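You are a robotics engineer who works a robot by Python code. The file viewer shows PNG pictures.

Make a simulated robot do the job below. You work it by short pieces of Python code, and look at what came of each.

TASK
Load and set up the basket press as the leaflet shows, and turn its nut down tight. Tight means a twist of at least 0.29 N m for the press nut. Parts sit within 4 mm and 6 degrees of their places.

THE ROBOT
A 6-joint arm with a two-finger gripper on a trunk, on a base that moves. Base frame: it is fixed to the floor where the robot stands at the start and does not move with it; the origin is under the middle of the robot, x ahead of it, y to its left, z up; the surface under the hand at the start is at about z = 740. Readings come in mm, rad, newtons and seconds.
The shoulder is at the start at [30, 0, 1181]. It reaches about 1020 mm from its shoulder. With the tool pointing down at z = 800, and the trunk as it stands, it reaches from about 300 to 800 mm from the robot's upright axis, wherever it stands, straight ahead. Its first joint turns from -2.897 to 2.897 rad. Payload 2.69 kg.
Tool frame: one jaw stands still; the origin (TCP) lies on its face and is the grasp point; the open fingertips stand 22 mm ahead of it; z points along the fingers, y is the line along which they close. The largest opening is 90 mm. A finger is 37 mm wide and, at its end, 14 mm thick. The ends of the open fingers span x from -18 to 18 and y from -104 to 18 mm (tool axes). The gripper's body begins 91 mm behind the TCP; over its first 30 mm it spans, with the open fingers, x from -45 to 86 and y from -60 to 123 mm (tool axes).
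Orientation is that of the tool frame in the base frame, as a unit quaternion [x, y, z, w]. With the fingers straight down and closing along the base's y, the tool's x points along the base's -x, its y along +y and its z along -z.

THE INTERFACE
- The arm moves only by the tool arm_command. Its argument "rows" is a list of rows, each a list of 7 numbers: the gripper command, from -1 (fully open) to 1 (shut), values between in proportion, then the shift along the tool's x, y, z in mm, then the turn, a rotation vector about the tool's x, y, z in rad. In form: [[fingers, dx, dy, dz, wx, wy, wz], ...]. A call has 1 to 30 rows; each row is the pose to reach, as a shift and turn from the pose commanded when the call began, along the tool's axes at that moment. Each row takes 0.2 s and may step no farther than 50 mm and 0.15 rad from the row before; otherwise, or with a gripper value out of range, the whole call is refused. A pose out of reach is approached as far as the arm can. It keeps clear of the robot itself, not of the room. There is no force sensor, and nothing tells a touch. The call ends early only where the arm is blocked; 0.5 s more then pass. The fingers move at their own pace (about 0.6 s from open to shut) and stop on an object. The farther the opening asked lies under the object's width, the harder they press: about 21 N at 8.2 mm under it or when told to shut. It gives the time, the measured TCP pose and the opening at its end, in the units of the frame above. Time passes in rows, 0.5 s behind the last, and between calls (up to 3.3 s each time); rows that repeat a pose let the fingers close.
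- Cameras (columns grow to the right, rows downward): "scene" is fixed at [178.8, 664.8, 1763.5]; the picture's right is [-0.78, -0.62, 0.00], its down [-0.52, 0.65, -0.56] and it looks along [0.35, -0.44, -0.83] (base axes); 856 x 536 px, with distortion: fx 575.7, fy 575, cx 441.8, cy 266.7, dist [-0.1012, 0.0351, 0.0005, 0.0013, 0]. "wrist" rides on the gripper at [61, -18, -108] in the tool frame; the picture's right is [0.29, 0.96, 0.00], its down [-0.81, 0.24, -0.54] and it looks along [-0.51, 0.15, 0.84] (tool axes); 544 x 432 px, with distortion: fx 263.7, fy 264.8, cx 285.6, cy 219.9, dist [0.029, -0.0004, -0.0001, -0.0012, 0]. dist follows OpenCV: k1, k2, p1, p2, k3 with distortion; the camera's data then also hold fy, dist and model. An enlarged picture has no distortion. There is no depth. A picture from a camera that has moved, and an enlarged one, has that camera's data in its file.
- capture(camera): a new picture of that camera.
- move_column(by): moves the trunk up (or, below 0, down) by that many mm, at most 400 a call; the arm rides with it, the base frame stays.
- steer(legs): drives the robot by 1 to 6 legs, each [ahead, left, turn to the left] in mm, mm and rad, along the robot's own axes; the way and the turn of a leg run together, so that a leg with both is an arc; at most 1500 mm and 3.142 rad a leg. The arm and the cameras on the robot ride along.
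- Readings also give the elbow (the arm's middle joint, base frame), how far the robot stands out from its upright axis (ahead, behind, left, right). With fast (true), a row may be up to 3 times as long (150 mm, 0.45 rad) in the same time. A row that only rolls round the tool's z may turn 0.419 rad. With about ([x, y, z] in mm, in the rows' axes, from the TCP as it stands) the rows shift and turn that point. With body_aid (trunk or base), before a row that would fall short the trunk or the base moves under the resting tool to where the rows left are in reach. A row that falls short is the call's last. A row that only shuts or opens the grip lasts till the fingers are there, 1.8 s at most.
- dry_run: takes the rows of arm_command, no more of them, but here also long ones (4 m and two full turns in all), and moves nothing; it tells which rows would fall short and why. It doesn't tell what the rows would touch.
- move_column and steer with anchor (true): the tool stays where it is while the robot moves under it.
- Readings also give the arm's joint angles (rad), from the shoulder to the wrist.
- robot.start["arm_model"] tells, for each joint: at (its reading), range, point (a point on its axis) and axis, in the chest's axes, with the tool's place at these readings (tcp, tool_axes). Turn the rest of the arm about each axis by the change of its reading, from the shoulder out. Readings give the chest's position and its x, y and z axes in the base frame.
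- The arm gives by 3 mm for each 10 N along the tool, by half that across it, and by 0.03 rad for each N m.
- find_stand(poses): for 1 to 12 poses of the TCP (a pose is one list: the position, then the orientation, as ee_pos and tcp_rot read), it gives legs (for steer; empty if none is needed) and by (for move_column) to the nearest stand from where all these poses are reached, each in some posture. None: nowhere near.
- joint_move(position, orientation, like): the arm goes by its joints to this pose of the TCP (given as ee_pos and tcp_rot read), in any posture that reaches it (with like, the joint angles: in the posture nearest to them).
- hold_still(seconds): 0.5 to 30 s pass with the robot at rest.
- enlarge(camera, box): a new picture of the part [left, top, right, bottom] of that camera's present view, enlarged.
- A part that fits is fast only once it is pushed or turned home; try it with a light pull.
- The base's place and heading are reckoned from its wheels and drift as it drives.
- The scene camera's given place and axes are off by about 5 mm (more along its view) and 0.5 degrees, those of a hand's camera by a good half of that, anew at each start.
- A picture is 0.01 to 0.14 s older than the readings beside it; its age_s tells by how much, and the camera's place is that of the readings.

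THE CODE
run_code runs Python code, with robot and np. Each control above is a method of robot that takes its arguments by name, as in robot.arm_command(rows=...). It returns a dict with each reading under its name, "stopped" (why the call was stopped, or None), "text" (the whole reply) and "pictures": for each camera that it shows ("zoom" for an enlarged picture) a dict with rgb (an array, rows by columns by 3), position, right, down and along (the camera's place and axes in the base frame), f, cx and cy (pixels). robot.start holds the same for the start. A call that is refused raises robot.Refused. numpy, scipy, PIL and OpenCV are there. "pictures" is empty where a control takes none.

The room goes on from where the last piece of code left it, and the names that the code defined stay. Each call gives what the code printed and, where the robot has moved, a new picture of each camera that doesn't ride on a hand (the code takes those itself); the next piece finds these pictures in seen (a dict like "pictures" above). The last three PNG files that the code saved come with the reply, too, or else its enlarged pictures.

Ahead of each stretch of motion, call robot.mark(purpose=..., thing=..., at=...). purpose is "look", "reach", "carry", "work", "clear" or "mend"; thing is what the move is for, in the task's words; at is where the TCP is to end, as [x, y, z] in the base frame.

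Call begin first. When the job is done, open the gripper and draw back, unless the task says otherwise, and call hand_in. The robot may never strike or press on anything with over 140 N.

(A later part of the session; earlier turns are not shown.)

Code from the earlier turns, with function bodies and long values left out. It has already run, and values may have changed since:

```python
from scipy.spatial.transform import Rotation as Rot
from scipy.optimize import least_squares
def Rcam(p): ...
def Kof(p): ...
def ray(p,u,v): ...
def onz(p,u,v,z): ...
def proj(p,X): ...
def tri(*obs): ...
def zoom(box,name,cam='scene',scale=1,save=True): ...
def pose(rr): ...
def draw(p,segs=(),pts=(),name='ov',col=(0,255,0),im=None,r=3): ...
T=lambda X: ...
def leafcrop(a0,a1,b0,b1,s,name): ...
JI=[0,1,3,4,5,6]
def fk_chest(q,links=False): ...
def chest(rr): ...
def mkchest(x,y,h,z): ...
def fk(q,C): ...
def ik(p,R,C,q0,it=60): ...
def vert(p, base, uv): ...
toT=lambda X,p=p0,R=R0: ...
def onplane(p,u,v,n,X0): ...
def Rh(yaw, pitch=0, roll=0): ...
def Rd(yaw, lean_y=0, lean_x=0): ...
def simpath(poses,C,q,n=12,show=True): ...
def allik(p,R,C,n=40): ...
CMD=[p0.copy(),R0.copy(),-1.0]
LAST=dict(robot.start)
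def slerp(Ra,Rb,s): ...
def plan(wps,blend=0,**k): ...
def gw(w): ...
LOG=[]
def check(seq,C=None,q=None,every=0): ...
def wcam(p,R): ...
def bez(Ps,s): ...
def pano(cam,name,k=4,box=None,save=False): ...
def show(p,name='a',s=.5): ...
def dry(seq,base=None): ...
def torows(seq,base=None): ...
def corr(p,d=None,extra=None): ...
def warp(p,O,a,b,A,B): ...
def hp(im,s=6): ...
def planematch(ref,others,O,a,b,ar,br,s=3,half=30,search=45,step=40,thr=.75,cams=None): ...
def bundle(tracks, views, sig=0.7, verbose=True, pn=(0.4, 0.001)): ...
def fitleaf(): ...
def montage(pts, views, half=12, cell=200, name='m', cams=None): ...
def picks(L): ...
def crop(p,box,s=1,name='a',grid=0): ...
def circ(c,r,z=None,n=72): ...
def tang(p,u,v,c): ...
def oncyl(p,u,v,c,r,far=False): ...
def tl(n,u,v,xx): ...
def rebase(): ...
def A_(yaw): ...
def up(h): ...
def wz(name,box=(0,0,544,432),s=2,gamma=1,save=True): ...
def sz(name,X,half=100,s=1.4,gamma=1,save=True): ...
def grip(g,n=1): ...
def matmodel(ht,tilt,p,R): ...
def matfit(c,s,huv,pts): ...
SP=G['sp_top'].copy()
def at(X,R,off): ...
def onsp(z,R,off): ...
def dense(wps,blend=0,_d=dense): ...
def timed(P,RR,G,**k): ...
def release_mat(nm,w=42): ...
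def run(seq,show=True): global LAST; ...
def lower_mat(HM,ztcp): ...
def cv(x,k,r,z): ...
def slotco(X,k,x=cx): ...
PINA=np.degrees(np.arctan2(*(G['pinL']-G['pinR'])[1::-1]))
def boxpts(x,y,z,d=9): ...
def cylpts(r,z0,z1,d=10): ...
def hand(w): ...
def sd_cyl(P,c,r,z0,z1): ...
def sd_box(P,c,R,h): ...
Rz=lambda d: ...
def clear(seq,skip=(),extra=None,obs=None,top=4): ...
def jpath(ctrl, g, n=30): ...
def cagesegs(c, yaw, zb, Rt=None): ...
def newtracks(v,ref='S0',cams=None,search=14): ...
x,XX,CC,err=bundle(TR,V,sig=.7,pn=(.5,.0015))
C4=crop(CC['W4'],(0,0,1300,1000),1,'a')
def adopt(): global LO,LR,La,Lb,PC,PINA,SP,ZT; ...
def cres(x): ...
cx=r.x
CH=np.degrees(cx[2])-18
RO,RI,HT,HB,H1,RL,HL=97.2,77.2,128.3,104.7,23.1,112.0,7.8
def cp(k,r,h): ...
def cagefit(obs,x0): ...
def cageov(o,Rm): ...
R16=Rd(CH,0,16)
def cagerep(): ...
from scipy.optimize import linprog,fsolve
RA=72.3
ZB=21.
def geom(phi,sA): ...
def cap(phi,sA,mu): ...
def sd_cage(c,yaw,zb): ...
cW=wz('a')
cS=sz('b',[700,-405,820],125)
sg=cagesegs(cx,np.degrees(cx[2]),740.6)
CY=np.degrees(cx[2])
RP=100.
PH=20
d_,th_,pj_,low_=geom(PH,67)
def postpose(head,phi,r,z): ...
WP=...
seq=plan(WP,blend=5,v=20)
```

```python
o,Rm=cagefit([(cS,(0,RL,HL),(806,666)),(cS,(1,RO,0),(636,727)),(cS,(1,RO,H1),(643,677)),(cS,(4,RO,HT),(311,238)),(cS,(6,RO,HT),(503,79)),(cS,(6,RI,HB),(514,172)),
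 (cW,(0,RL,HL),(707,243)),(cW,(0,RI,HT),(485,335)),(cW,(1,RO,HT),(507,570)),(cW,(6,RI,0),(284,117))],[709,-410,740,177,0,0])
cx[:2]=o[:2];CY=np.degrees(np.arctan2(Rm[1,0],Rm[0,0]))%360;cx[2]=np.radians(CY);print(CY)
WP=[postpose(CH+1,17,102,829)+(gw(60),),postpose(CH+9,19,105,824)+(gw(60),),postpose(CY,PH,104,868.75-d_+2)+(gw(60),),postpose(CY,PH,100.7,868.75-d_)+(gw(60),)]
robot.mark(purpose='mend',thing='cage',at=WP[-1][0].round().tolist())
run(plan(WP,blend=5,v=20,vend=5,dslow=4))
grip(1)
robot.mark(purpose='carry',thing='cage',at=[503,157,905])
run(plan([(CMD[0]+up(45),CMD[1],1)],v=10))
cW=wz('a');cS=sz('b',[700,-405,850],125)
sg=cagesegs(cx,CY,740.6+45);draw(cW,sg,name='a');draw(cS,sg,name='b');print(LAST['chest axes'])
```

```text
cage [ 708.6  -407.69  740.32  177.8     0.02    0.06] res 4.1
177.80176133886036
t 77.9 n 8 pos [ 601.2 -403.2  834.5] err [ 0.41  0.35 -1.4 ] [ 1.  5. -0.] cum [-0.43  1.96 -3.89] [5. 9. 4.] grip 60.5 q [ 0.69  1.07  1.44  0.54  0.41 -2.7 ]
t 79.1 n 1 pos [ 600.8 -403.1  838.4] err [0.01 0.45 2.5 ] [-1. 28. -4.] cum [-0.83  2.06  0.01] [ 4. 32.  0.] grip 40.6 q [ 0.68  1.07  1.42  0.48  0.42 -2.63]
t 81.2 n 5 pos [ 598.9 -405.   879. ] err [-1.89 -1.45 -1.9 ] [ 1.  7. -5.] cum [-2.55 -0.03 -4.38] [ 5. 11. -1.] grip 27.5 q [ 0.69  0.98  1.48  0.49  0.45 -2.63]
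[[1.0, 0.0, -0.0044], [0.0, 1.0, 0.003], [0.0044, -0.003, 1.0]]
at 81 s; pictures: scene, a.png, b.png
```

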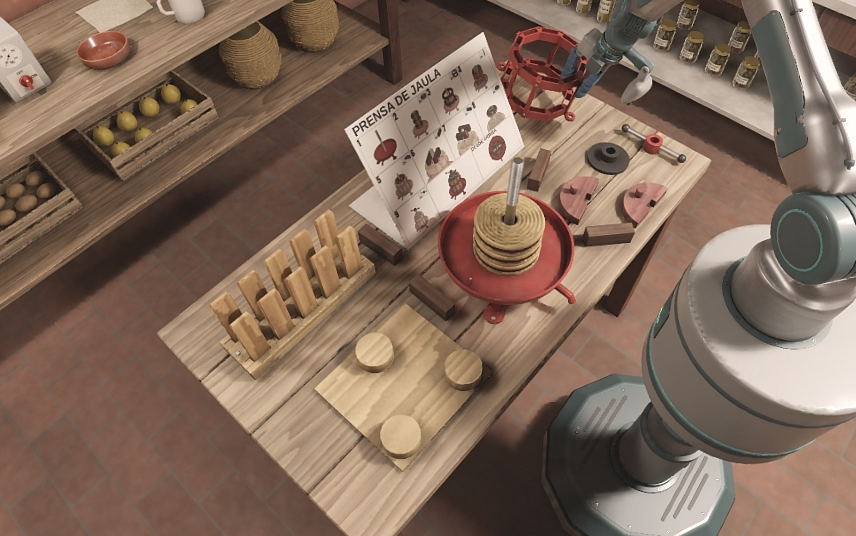

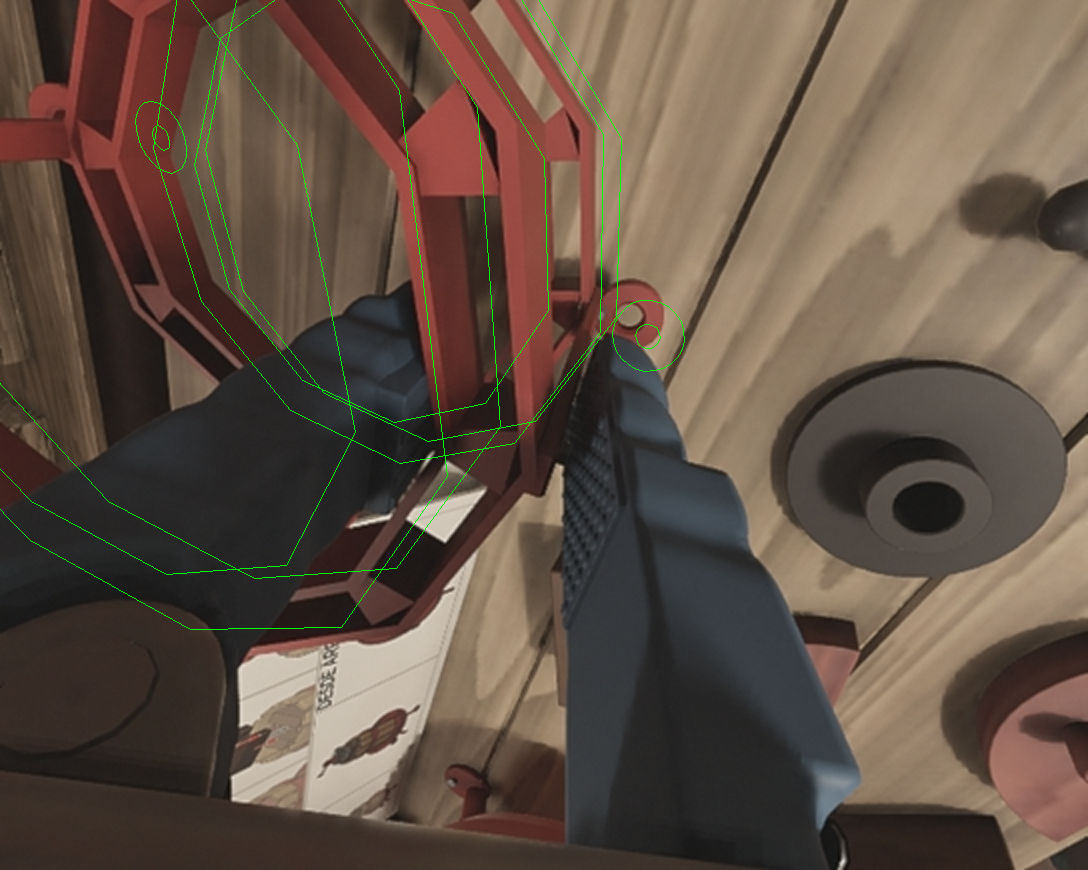

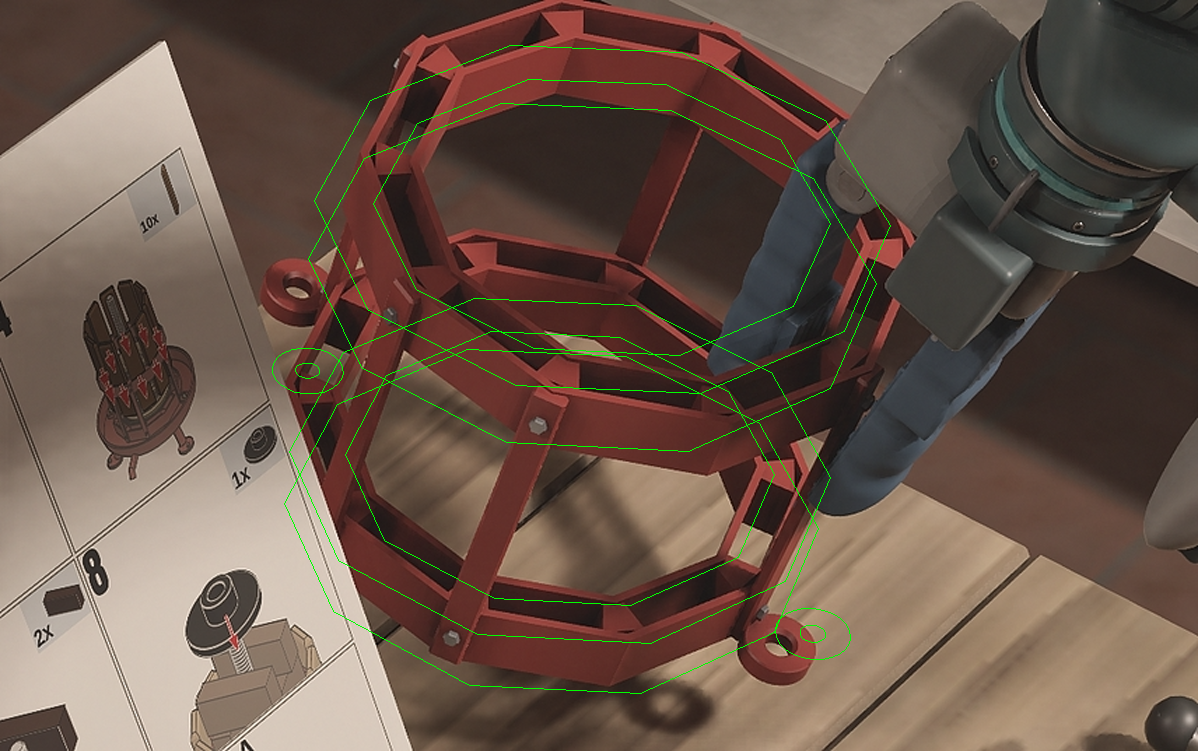

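```python
cW=wz('a',gamma=.7);cS=sz('b',[700,-405,860],125,gamma=.8)
```

```text
at 81 s; pictures: a.png, b.png
```

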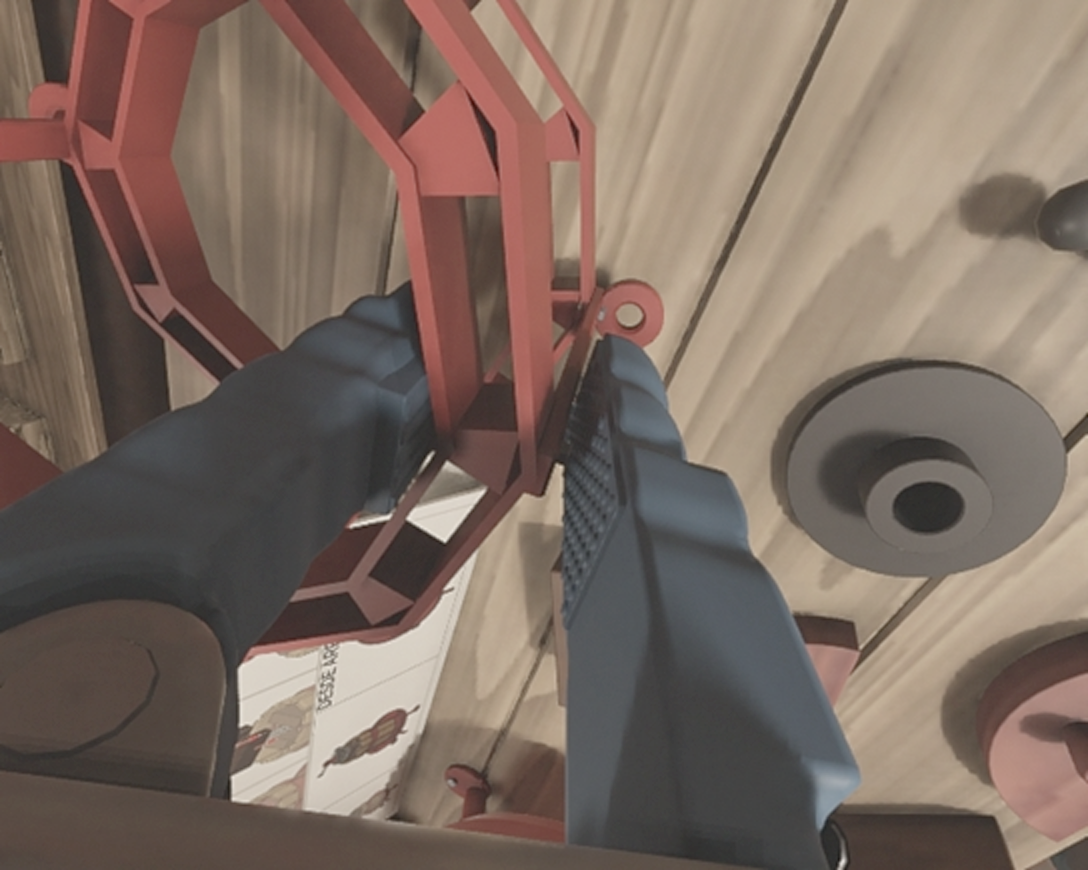

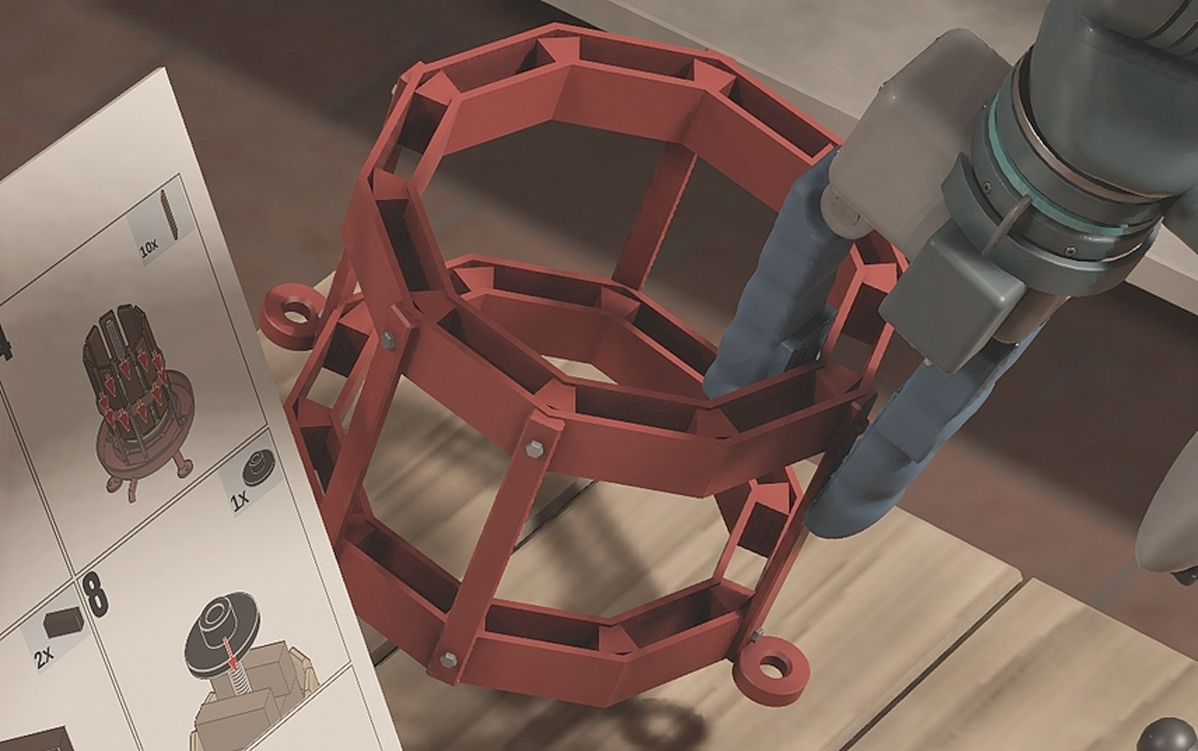

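```python
o,Rm=cagefit([(cS,(0,RL,HL),(774,663)),(cS,(5,RL,HL),(295,308)),(cS,(1,RO,0),(608,707)),(cS,(1,RO,H1),(626,660)),(cS,(1,RO,HT),(727,443)),(cS,(1,RO,HB),(704,497)),(cS,(4,RO,HT),(361,176)),(cS,(6,RO,HT),(555,23)),(cS,(6,RI,HB),(552,120)),(cS,(6,RI,HT),(570,66)),
 (cW,(0,RL,HL),(631,313)),(cW,(9,RI,HT),(393,173)),(cW,(9,RO,HT),(517,121)),(cW,(9,RO,HB),(548,130)),(cW,(9,RO,0),(595,127)),(cW,(5,RI,0),(171,155)),(cW,(4,RI,0),(212,281)),(cW,(6,RI,0),(199,28))],[709,-410,800,177,14,0])
cagerep();p,R=pose(LAST)
CT_o=(o-p)@R;CT_R=R.T@Rm
for nm,r_,h in[('A top',72.3,HT),('A bot',72.3,HB),('post top',100,HT),('post -50',100,HT-50)]:print(nm,(o+Rm@cp(0,r_,h)-p)@R)
def cagepose(c,yaw,zb,tilt=0):
    Rc=Rz(yaw)@Rot.from_euler('y',tilt,degrees=True).as_matrix();R=Rc@CT_R.T;return np.array([c[0],c[1],zb])-R@CT_o,R
pf,Rf=cagepose(SP,PINA,801);print(pf,Rf[:,2]);print('jaw low',(hand(27.5)['jaw']@Rf.T+pf)[:,2].min())
CP=np.vstack([np.vstack([np.linspace(a,b,5) for a,b in zip(s[:-1],s[1:])]) if len(s)<12 else s for s in cagesegs([0,0],0,0)])
def heldcage():return CP@CT_R.T+CT_o
draw(cS,cageov(o,Rm),name='b');
print('floor',tang(CC['W2'],*(np.array([437,428])/1.3+[1080,120]),SP))
```

```text
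cage [ 718.57 -408.4   797.32  177.47   11.38   -0.42] res 7.2
lowest [ 623.49 -404.19  778.17] tilt 11.384930665435098
outer top [-29.52 -16.76 -22.64]
inner top [-23.61 -34.69 -20.  ]
outer bottom [-29.68 -13.38   0.72]
inner bottom [-23.77 -31.31   3.35]
A top [ -0.93 -32.17 -20.21]
A bot [ -1.09 -28.79   3.15]
post top [ -0.96  -4.76 -24.18]
post -50 [-1.3   2.41 25.3 ]
[501.97 150.72 904.7 ] [-0.01 -0.14 -0.99]
jaw low 885.0467022101028
floor (0.1, 801.8)
at 81 s; pictures: b.png
```

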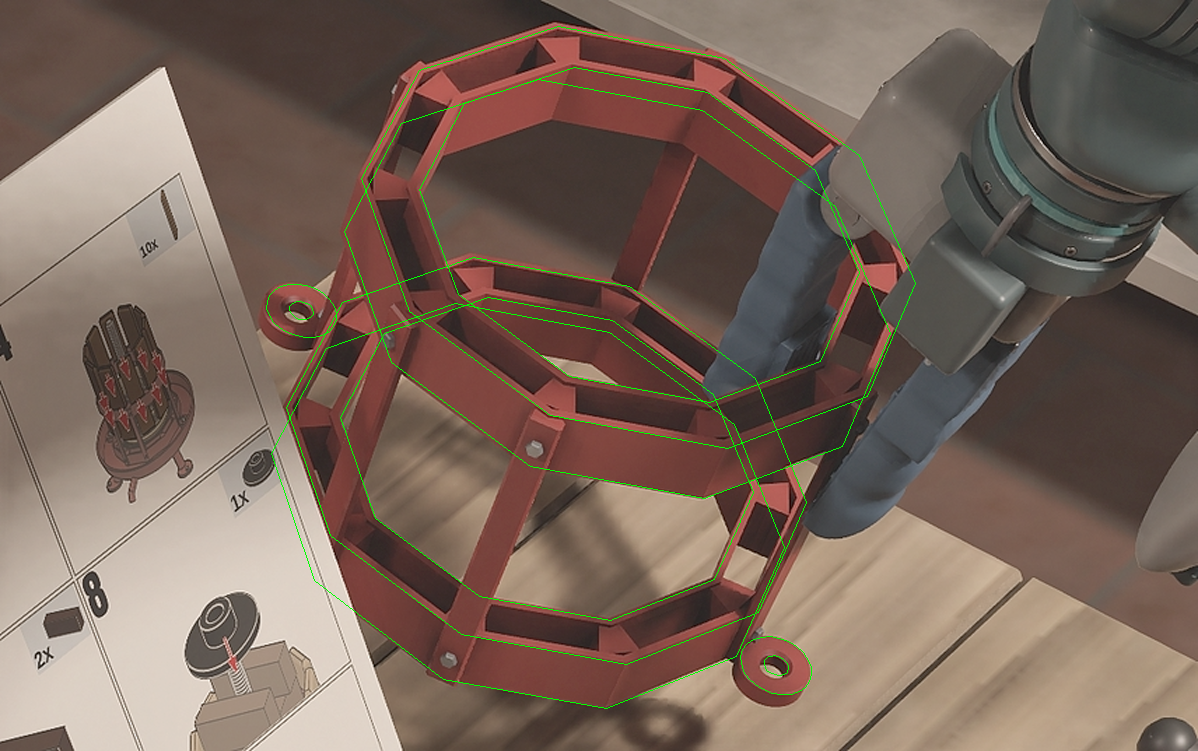

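```python
rebase()
WP=[cagepose([700,-412],176,900)+(1,),cagepose([640,-385],168,1070)+(1,),cagepose([540,-170],128,1095)+(1,),cagepose([500,20],92,1085)+(1,),cagepose(SP,PINA,1065)+(1,),cagepose(SP,PINA,945)+(1,)]
seq=plan(WP,blend=45,v=34,acc=7);check(seq,every=4);clear(seq,extra=heldcage(),top=6);print(dry(seq[::2]))
```

```text
0 [ 599. -405.  885.] [ 0.68  0.98  1.46  0.45  0.46 -2.59]
4 [ 598. -405.  977.] [ 0.65  0.87  1.36  0.15  0.75 -2.26]
8 [ 564. -382. 1105.] [ 0.64  0.63  1.43  0.07  0.94 -2.1 ]
12 [ 525. -297. 1180.] [ 0.54  0.37  1.65  0.02  0.97 -1.74]
16 [ 494. -166. 1192.] [ 0.31  0.18  1.9  -0.08  0.94 -1.12]
20 [ 482.  -33. 1196.] [-0.    0.12  1.96 -0.16  1.   -0.41]
24 [ 494.  101. 1188.] [-0.29  0.23  1.84 -0.16  1.11  0.27]
28 [ 502.  151. 1087.] [-0.38  0.41  1.87 -0.16  0.93  0.54]
n 32 ik err 0.0001 max dq [0.08 0.07 0.08 0.09 0.11 0.19] qmin [-0.38  0.11  1.35 -0.18  0.46 -2.59] qmax [0.68 0.98 1.97 0.45 1.12 0.56] end [-0.38  0.47  1.9  -0.18  0.85  0.56]
clearance [(('held', 'spindle'), 28.8, 23), (('held', 'leaflet'), 38.1, 0), (('jaw', 'spindle'), 38.4, 31), (('held', 'table'), 42.5, 0), (('held', 'mats'), 49.3, 31), (('palm', 'spindle'), 74.5, 31)]
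every row is in reach
at 81 s; pictures: scene
```

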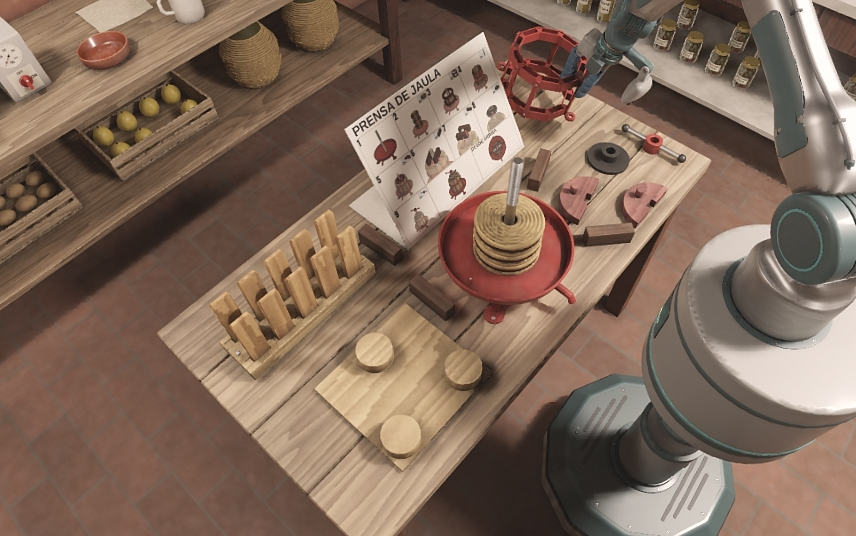

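```python
sm=sz('c',[SP[0],SP[1],850],80)
draw(sm,[circ(SP,68,z) for z in(807.3,829.3,840.3,862.3,873.3,895.3)],name='c')
robot.mark(purpose='carry',thing='cage',at=[502,151,920])
run(plan(WP[:3],blend=45,v=32,acc=7))
if abs(LAST['grip_width']-27.5)<1.3:
    seq=plan(WP[3:],blend=40,v=32,acc=7);clear(seq,extra=heldcage());run(seq)
p,R=pose(LAST);o=p+R@CT_o;Rm=R@CT_R
cW=wz('a',gamma=.8);cS=sz('b',o+up(30),150,gamma=.8)
draw(cW,cageov(o,Rm),name='a');draw(cS,cageov(o,Rm),name='b');
```

```text
t 86.7 n 22 pos [ 473.8  -88.3 1201.2] err [-2.98  2.62  2.5 ] [ -1. -10.   2.] cum [-1.89  1.16  0.94] [4. 0. 1.] grip 0.0 q [ 0.14  0.09  1.98 -0.12  0.96 -0.75]
at 87 s; pictures: scene, c.png, a.png, b.png
```

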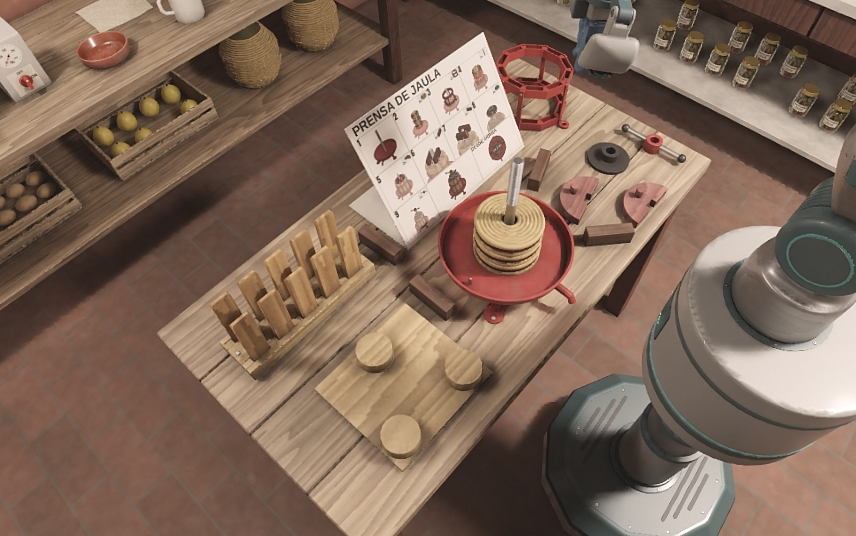

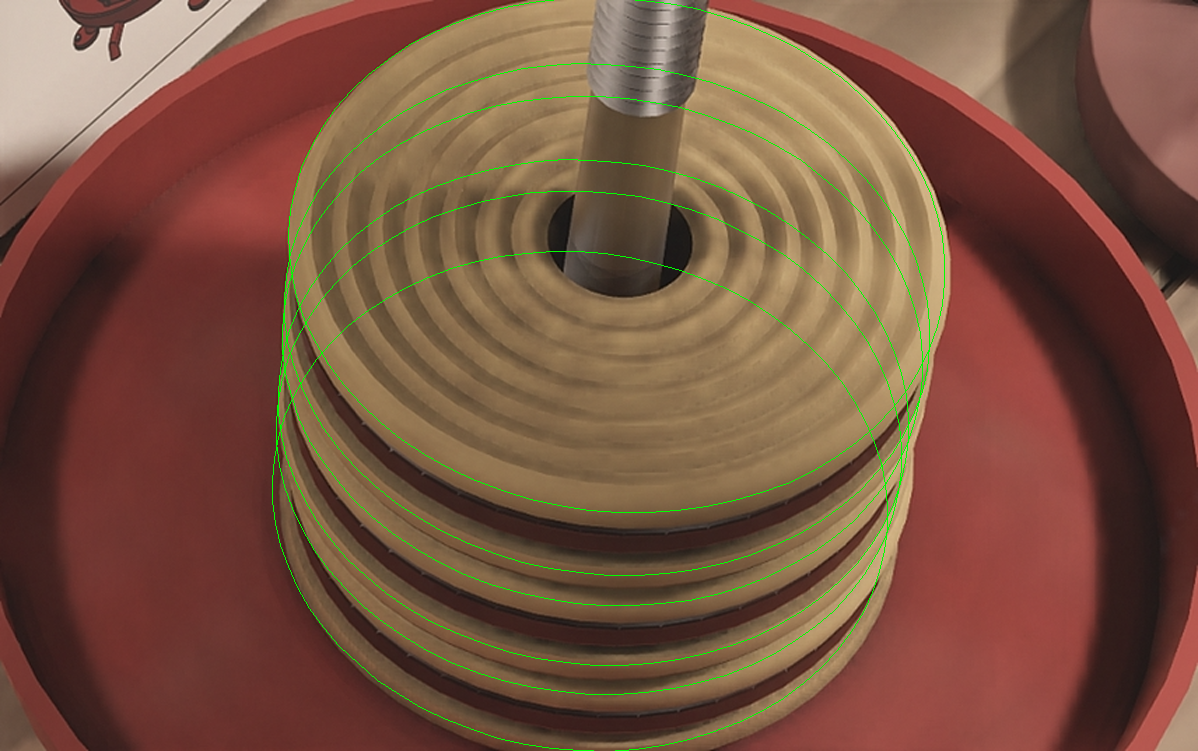

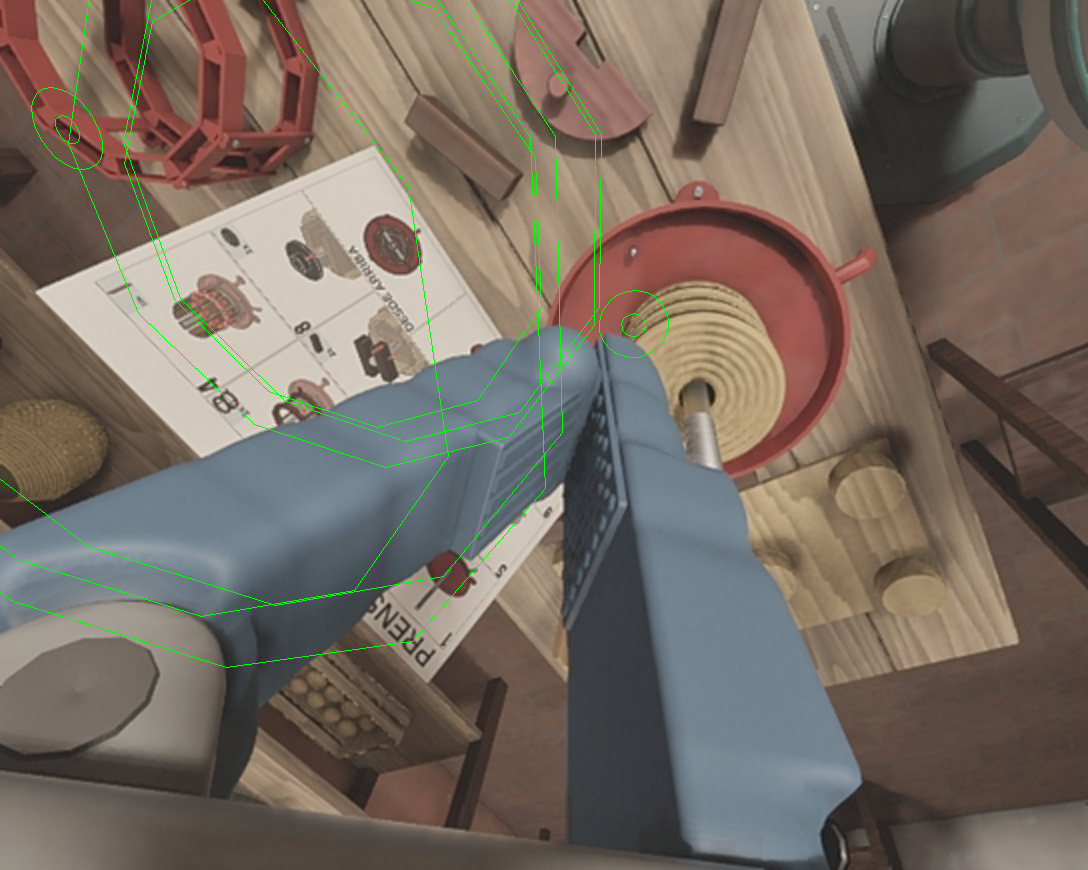

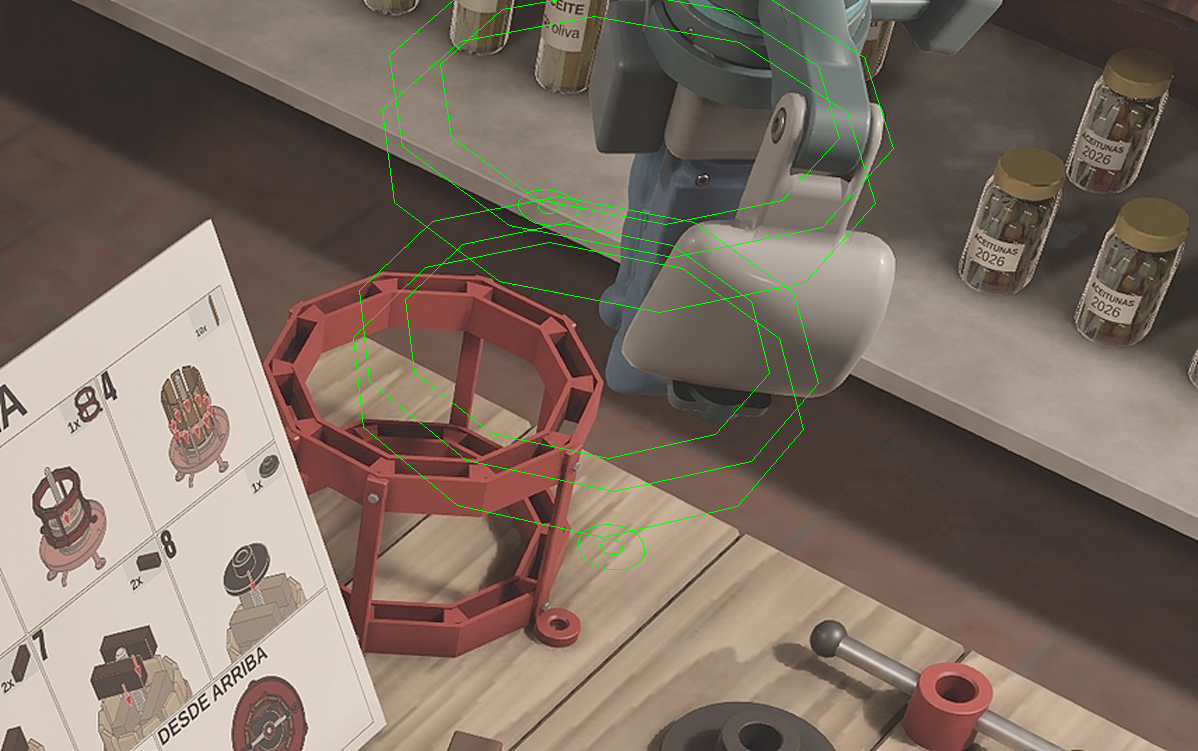

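```python
cS=sz('b',[720,-415,810],100);print(LOG[-1]['chest axes'],LOG[-1]['text'])
wz('a',(200,130,360,290),gamma=.7);
rows=torows(plan(WP[3:]));print(set(r[0] for r in rows),CMD[2])
```

```text
[[1.0, 0.0, -0.0021], [0.0, 1.0, 0.0003], [0.0021, -0.0003, 1.0]] time: 86.7
ee_pos: [473.8, -88.3, 1201.2]
tcp_rot: [-0.326, 0.942, -0.071, 0.025]
grip_width: 0.0
joint angles: [0.145, 0.091, 0.0, 1.981, -0.124, 0.962, -0.747]
elbow: [102.4, -10.8, 1582.2]
joints allow a turn about the tool's z of: [3.665, -2.269]
trunk travel left (down, up): [-250.0, 290.0]
robot x, y, heading: [-0.6, 2.1, -0.002]
stands out: [521.0, 270.0, 270.0, 270.0]
chest position: [2.3, -0.5, 1181.2]
chest axes: [[1.0, 0.0, -0.0021], [0.0, 1.0, 0.0003], [0.0021, -0.0003, 1.0]]
{1.0} 1.0
at 87 s; pictures: b.png, a.png
```

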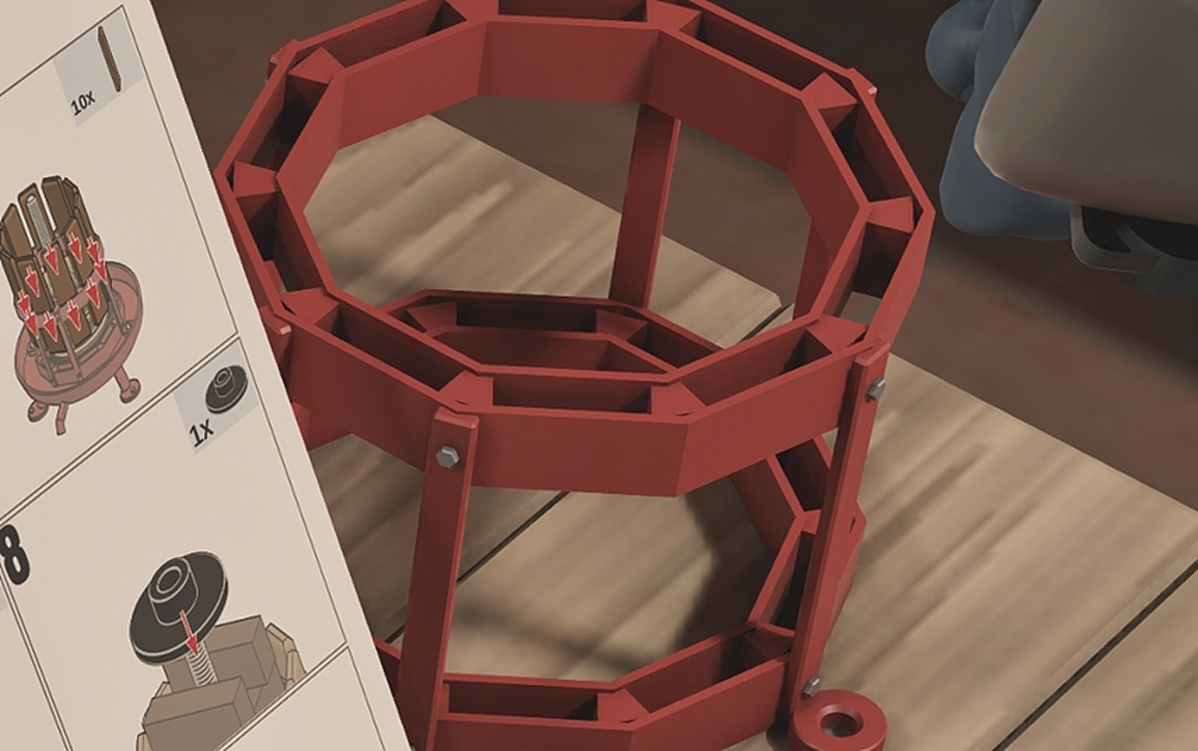

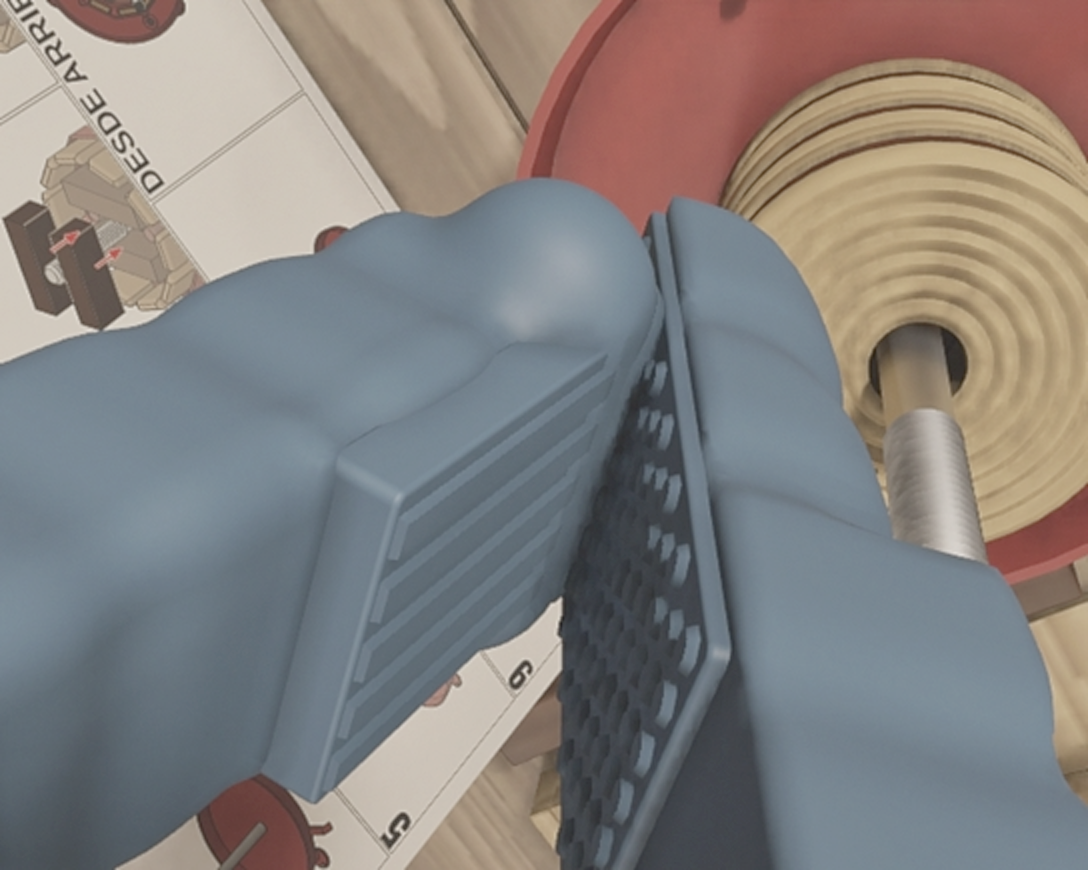

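```python
o,Rm=cagefit([(cS,(0,RL,HL),(839,719)),(cS,(1,RO,HT),(689,423)),(cS,(1,RO,HB),(677,496)),(cS,(4,RO,HT),(216,178)),(cS,(9,RO,HT),(936,209)),(cS,(6,RI,HB),(477,96)),(cS,(7,RI,HB),(645,104)),(cS,(1,RO,H1),(634,729)),(cS,(1,RI,HT),(668,372)),(cS,(3,RI,HT),(340,290))],[720,-415,740,177,0,0])
# trunk tilt against the arm's lever
rowsA=[];y=[];info=[]
for l in LOG:
    C=chest(l);pp,RR,L,A=fk_chest(np.array(l['joint angles']),True);w=L[4];e=L[2];t=pp
    for ax in(0,1):rowsA.append([ax==0,ax==1,e[ax],(w[ax]*.75+t[ax]*.25)]);y.append(l['chest axes'][2][ax]*1e3);info.append((l['time'],l['grip_width']))
rowsA=np.array(rowsA,float);y=np.array(y)
free=np.array([t in(3.2,6.5,10.6,12.0,29.5,32.8,34.2,43.4,46.0,47.3,56.7,63.4,64.8,69.3,70.9,76.0,77.9,86.7) for t,g in info])
co=np.linalg.lstsq(rowsA[free],y[free],rcond=None)[0];print(co*[1,1,1000,1000],np.std(rowsA[free]@co-y[free]))
res_=(y-rowsA@co).reshape(-1,2)
for l,r_ in zip(LOG,res_):
    pp=np.array(l['ee_pos'][:2]);print(l['time'],l['grip_width'],r_,'per m',round(r_@pp/(pp@pp)*1000,2))
```

```text
cage [ 734.77 -414.05  737.14  177.42   -0.09   -0.08] res 2.1
[0.14 0.   4.25 3.17] 0.11595689050998449
3.2 79.0 [-0.01 -0.07] per m -0.07
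6.5 63.0 [-0.    0.01] per m 0.02
10.6 44.6 [0.14 0.01] per m 0.24
12.0 40.2 [-0.01  0.02] per m 0.02
13.3 33.8 [-0.11  0.02] per m -0.15
15.4 33.8 [0.17 0.29] per m 0.68
17.7 33.8 [ 0.38 -0.06] per m 0.79
20.4 33.8 [0.4 0. ] per m 0.85
21.1 33.8 [0.39 0.2 ] per m 0.91
29.5 44.2 [ 0.03 -0.02] per m 0.05
32.8 40.6 [ 0.08 -0.02] per m 0.05
34.2 40.6 [-0.04  0.01] per m -0.03
34.7 33.9 [0.16 0.1 ] per m 0.3
38.3 33.2 [0.27 0.12] per m 0.63
40.8 33.2 [-0.18  0.72] per m -0.09
41.6 44.9 [0.21 0.04] per m 0.47
43.4 42.7 [-0.26 -0.  ] per m -0.6
46.0 42.7 [0.09 0.08] per m 0.19
47.3 42.7 [0.02 0.04] per m 0.07
48.1 33.9 [0.12 0.04] per m 0.2
51.5 33.9 [0.27 0.02] per m 0.59
53.9 33.9 [-0.03  0.65] per m 0.22
54.8 42.8 [0.07 0.05] per m 0.17
56.7 41.7 [-0.01  0.04] per m 0.02
63.4 35.7 [0.04 0.01] per m 0.04
64.8 35.7 [ 0.12 -0.04] per m 0.17
65.3 19.0 [ 0.31 -0.04] per m 0.4
66.9 25.0 [ 1.19 -0.68] per m 1.89
68.5 18.6 [-0.27  0.45] per m -0.64
69.3 34.0 [-0.48  0.16] per m -0.69
70.9 34.0 [ 0.04 -0.09] per m 0.11
72.3 18.3 [0.13 0.01] per m 0.15
73.9 23.0 [ 0.9  -0.53] per m 1.44
75.2 18.2 [ 0.44 -0.11] per m 0.6
76.0 60.5 [-0.06  0.01] per m -0.08
77.9 60.5 [ 0.22 -0.13] per m 0.35
79.1 40.6 [0.4  0.17] per m 0.33
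81.2 27.5 [ 1.28 -0.77] per m 2.06
86.7 0.0 [ 0.1  -0.04] per m 0.21
at 87 s; pictures: none, as the robot has not moved
```

```python
def cageflat(obs,x0,zb):
    def res(x):return np.concatenate([proj(c,np.r_[x[:2],zb]+Rz(x[2])@cp(*m))[0]-uv for c,m,uv in obs])
    r=least_squares(res,x0);print('cage',r.x,'res',np.abs(r.fun).max().round(1));return r.x
obsS=[(cS,(0,RL,HL),(839,719)),(cS,(1,RO,HT),(689,423)),(cS,(1,RO,HB),(677,496)),(cS,(4,RO,HT),(216,178)),(cS,(9,RO,HT),(936,209)),(cS,(6,RI,HB),(477,96)),(cS,(7,RI,HB),(645,104)),(cS,(1,RO,H1),(634,729)),(cS,(1,RI,HT),(668,372)),(cS,(3,RI,HT),(340,290))]
xf=cageflat(obsS,[730,-412,177],740.4);cx[:2]=xf[:2];CY=xf[2]
rebase()
nC=A_(CY);RC=Rd(CY);gC=np.r_[cx[:2],0]+nC*100.8+up(845.1-27.5)
robot.mark(purpose='mend',thing='cage',at=gC.round().tolist())
seq=plan([(np.array([590,-350,1080.]),Rd(170),gw(50)),(gC+nC*6+up(170),RC,gw(50)),(gC+nC*6+up(95),RC,gw(50))],blend=60);check(seq);clear(seq);run(seq)
cW=wz('a');draw(cW,cagesegs(cx,CY,740.4),name='a');
```

```text
cage [ 733.1  -410.57  177.44] res 2.8
n 13 ik err 0.0001 max dq [0.08 0.11 0.14 0.03 0.05 0.2 ] qmin [ 0.16  0.12  1.   -0.12  0.93 -2.12] qmax [ 0.6   1.13  1.96 -0.    1.1  -0.8 ] end [ 0.6   1.13  1.   -0.    1.01 -2.12]
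clearance [(('jaw', 'leaflet'), 116.6, 12), (('palm', 'leaflet'), 132.6, 12), (('fix', 'leaflet'), 145.4, 12), (('jaw', 'table'), 147.8, 12)]
t 90.3 n 13 pos [ 628.  -406.5  911.6] err [ 1.59 -0.7  -1.  ] [-1.  1. -1.] cum [ 0.01  1.82 -1.4 ] [3. 2. 1.] grip 50.3 q [ 0.6   1.12  1.02 -0.    1.   -2.12]
at 90 s; pictures: scene, a.png
```

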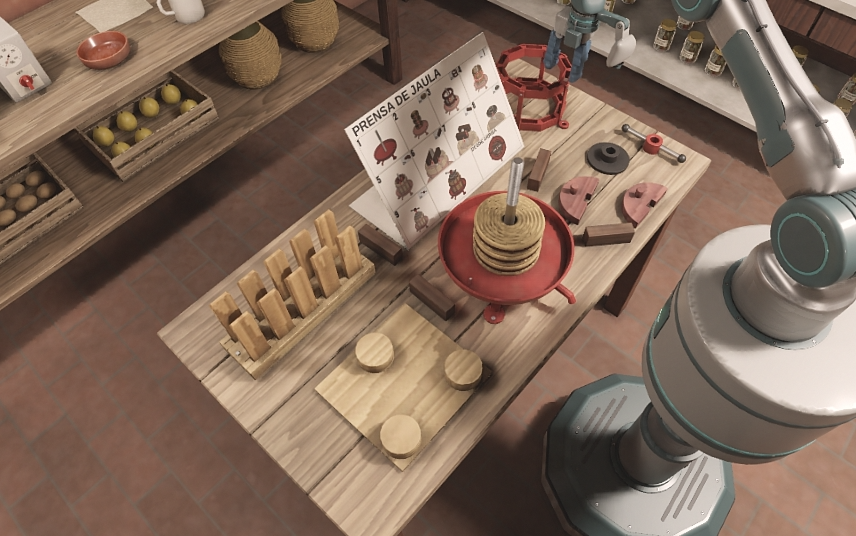

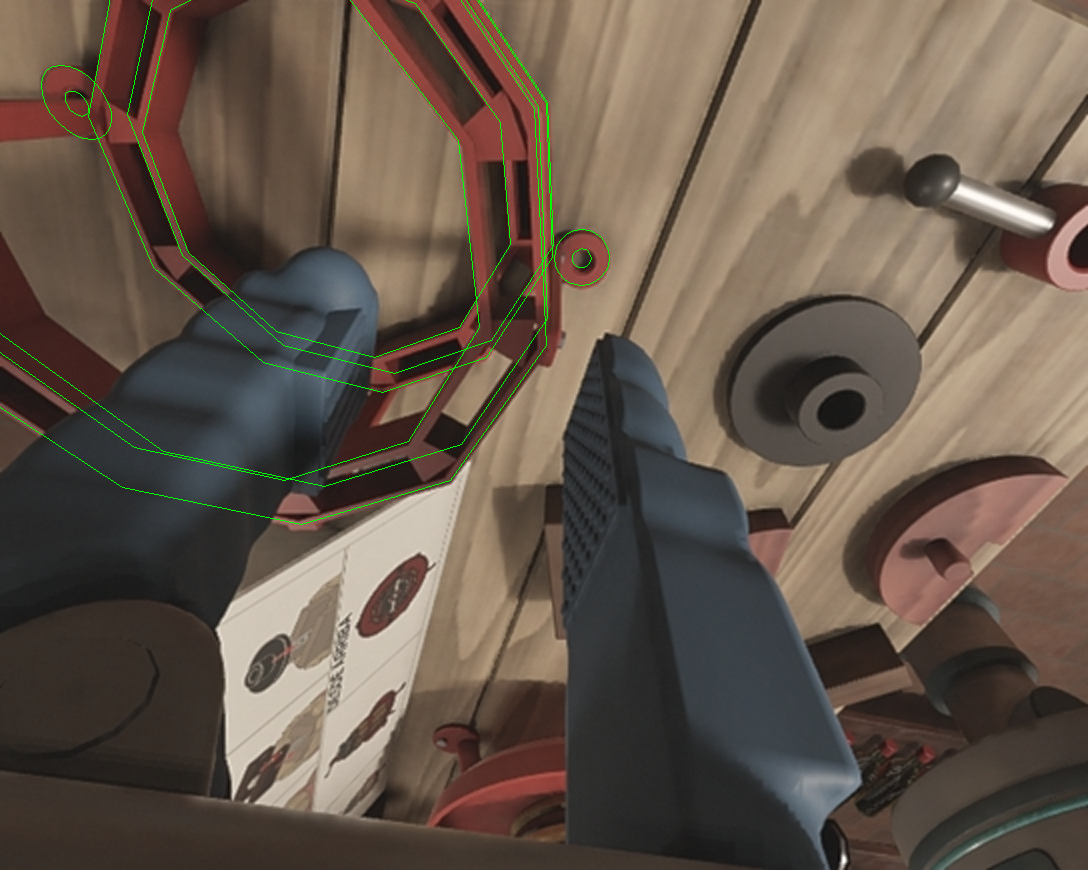

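```python
rebase()
gC=np.r_[cx[:2],0]+nC*101.2+up(845.1-30)
seq=plan([(gC+nC*5+up(50),RC,gw(50)),(gC+nC*4+up(4),RC,gw(50)),(gC,RC,gw(50))],blend=4,v=22,vend=6,dslow=14);check(seq);run(seq)
grip(1)
c=wz('a',(130,120,350,330),gamma=.5);s=sz('b',CMD[0]+up(25),50,gamma=.7)
```

```text
n 7 ik err 0.0000 max dq [0.   0.04 0.03 0.   0.03 0.  ] qmin [ 0.59  1.14  0.93 -0.    0.91 -2.12] qmax [ 0.59  1.3   1.02 -0.    0.98 -2.12] end [ 0.59  1.3   0.93 -0.    0.91 -2.12]
t 92.2 n 7 pos [ 630.8 -407.   814.2] err [-1.2  -0.95 -0.9 ] [-1.  1. -1.] cum [-1.36  1.13 -2.3 ] [ 1.  3. -0.] grip 50.3 q [ 0.59  1.3   0.93 -0.    0.92 -2.12]
t 93.8 n 1 pos [ 631.9 -406.5  813.8] err [-0.1  -0.45 -1.3 ] [-3.  6. -3.] cum [-0.26  1.63 -2.7 ] [-0.  7. -3.] grip 5.2 q [ 0.59  1.29  0.93 -0.01  0.91 -2.11]
at 94 s; pictures: scene, a.png, b.png
```

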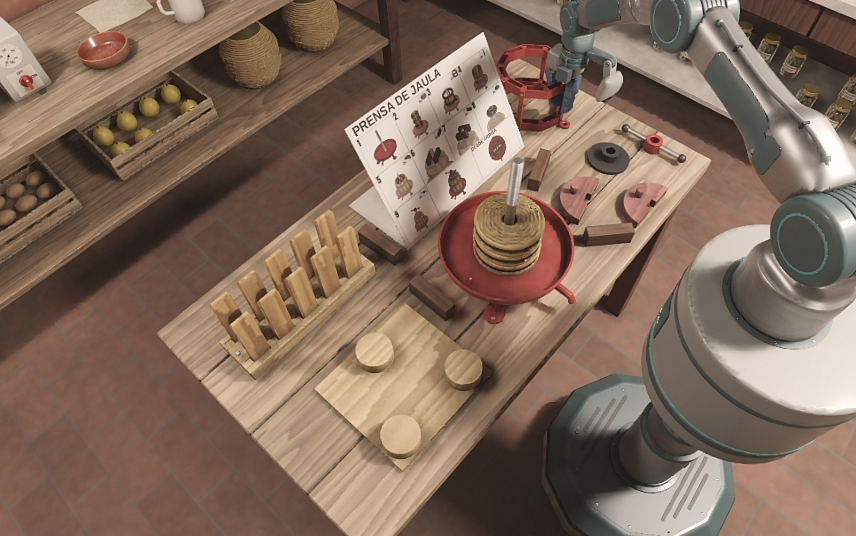

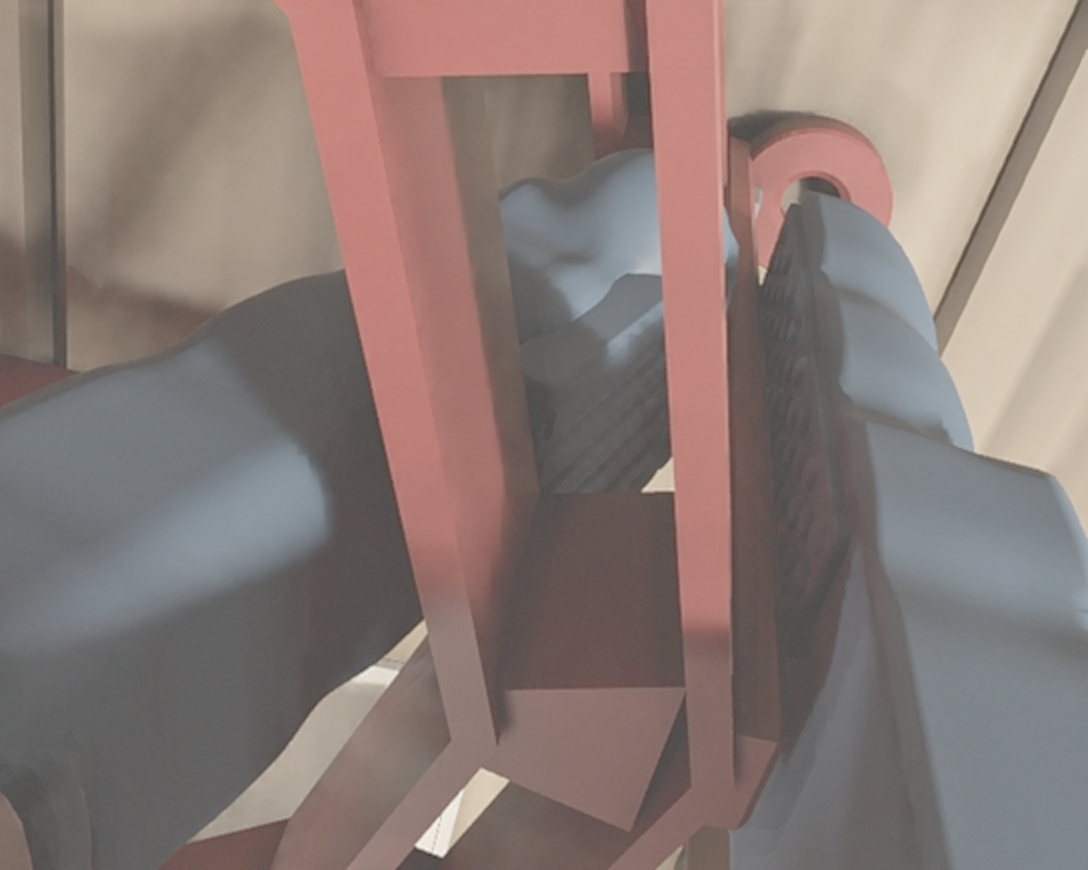

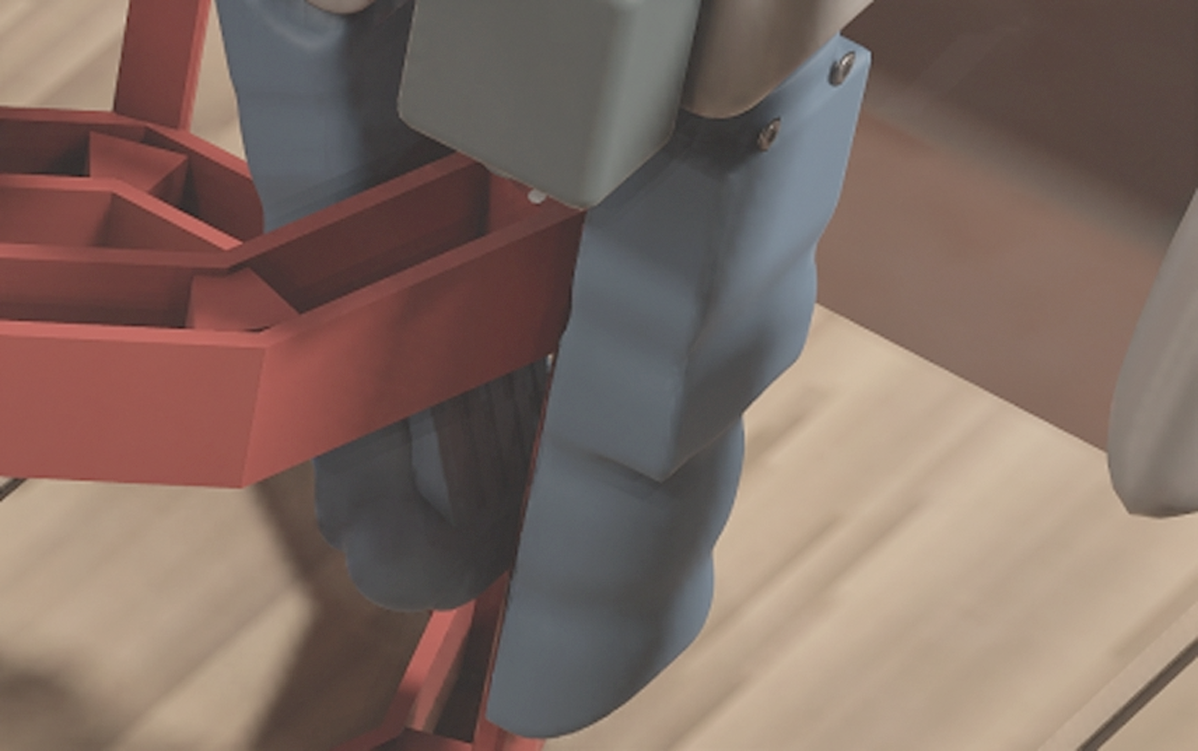

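```python
robot.mark(purpose='carry',thing='cage',at=[503,151,910])
run(plan([(CMD[0]+up(55),CMD[1],1)],v=12,acc=6))
cW=wz('a',gamma=.7);cS=sz('b',[725,-410,860],120,gamma=.8)
sg=cagesegs(cx,CY,740.4+55);draw(cS,sg,name='c');
```

```text
t 96.3 n 6 pos [ 632.1 -404.7  866.4] err [ 0.1   1.35 -3.7 ] [3. 6. 2.] cum [ 0.04  3.28 -5.1 ] [6. 7. 3.] grip 5.2 q [ 0.59  1.19  0.99 -0.    0.96 -2.12]
at 96 s; pictures: scene, a.png, b.png, c.png
```

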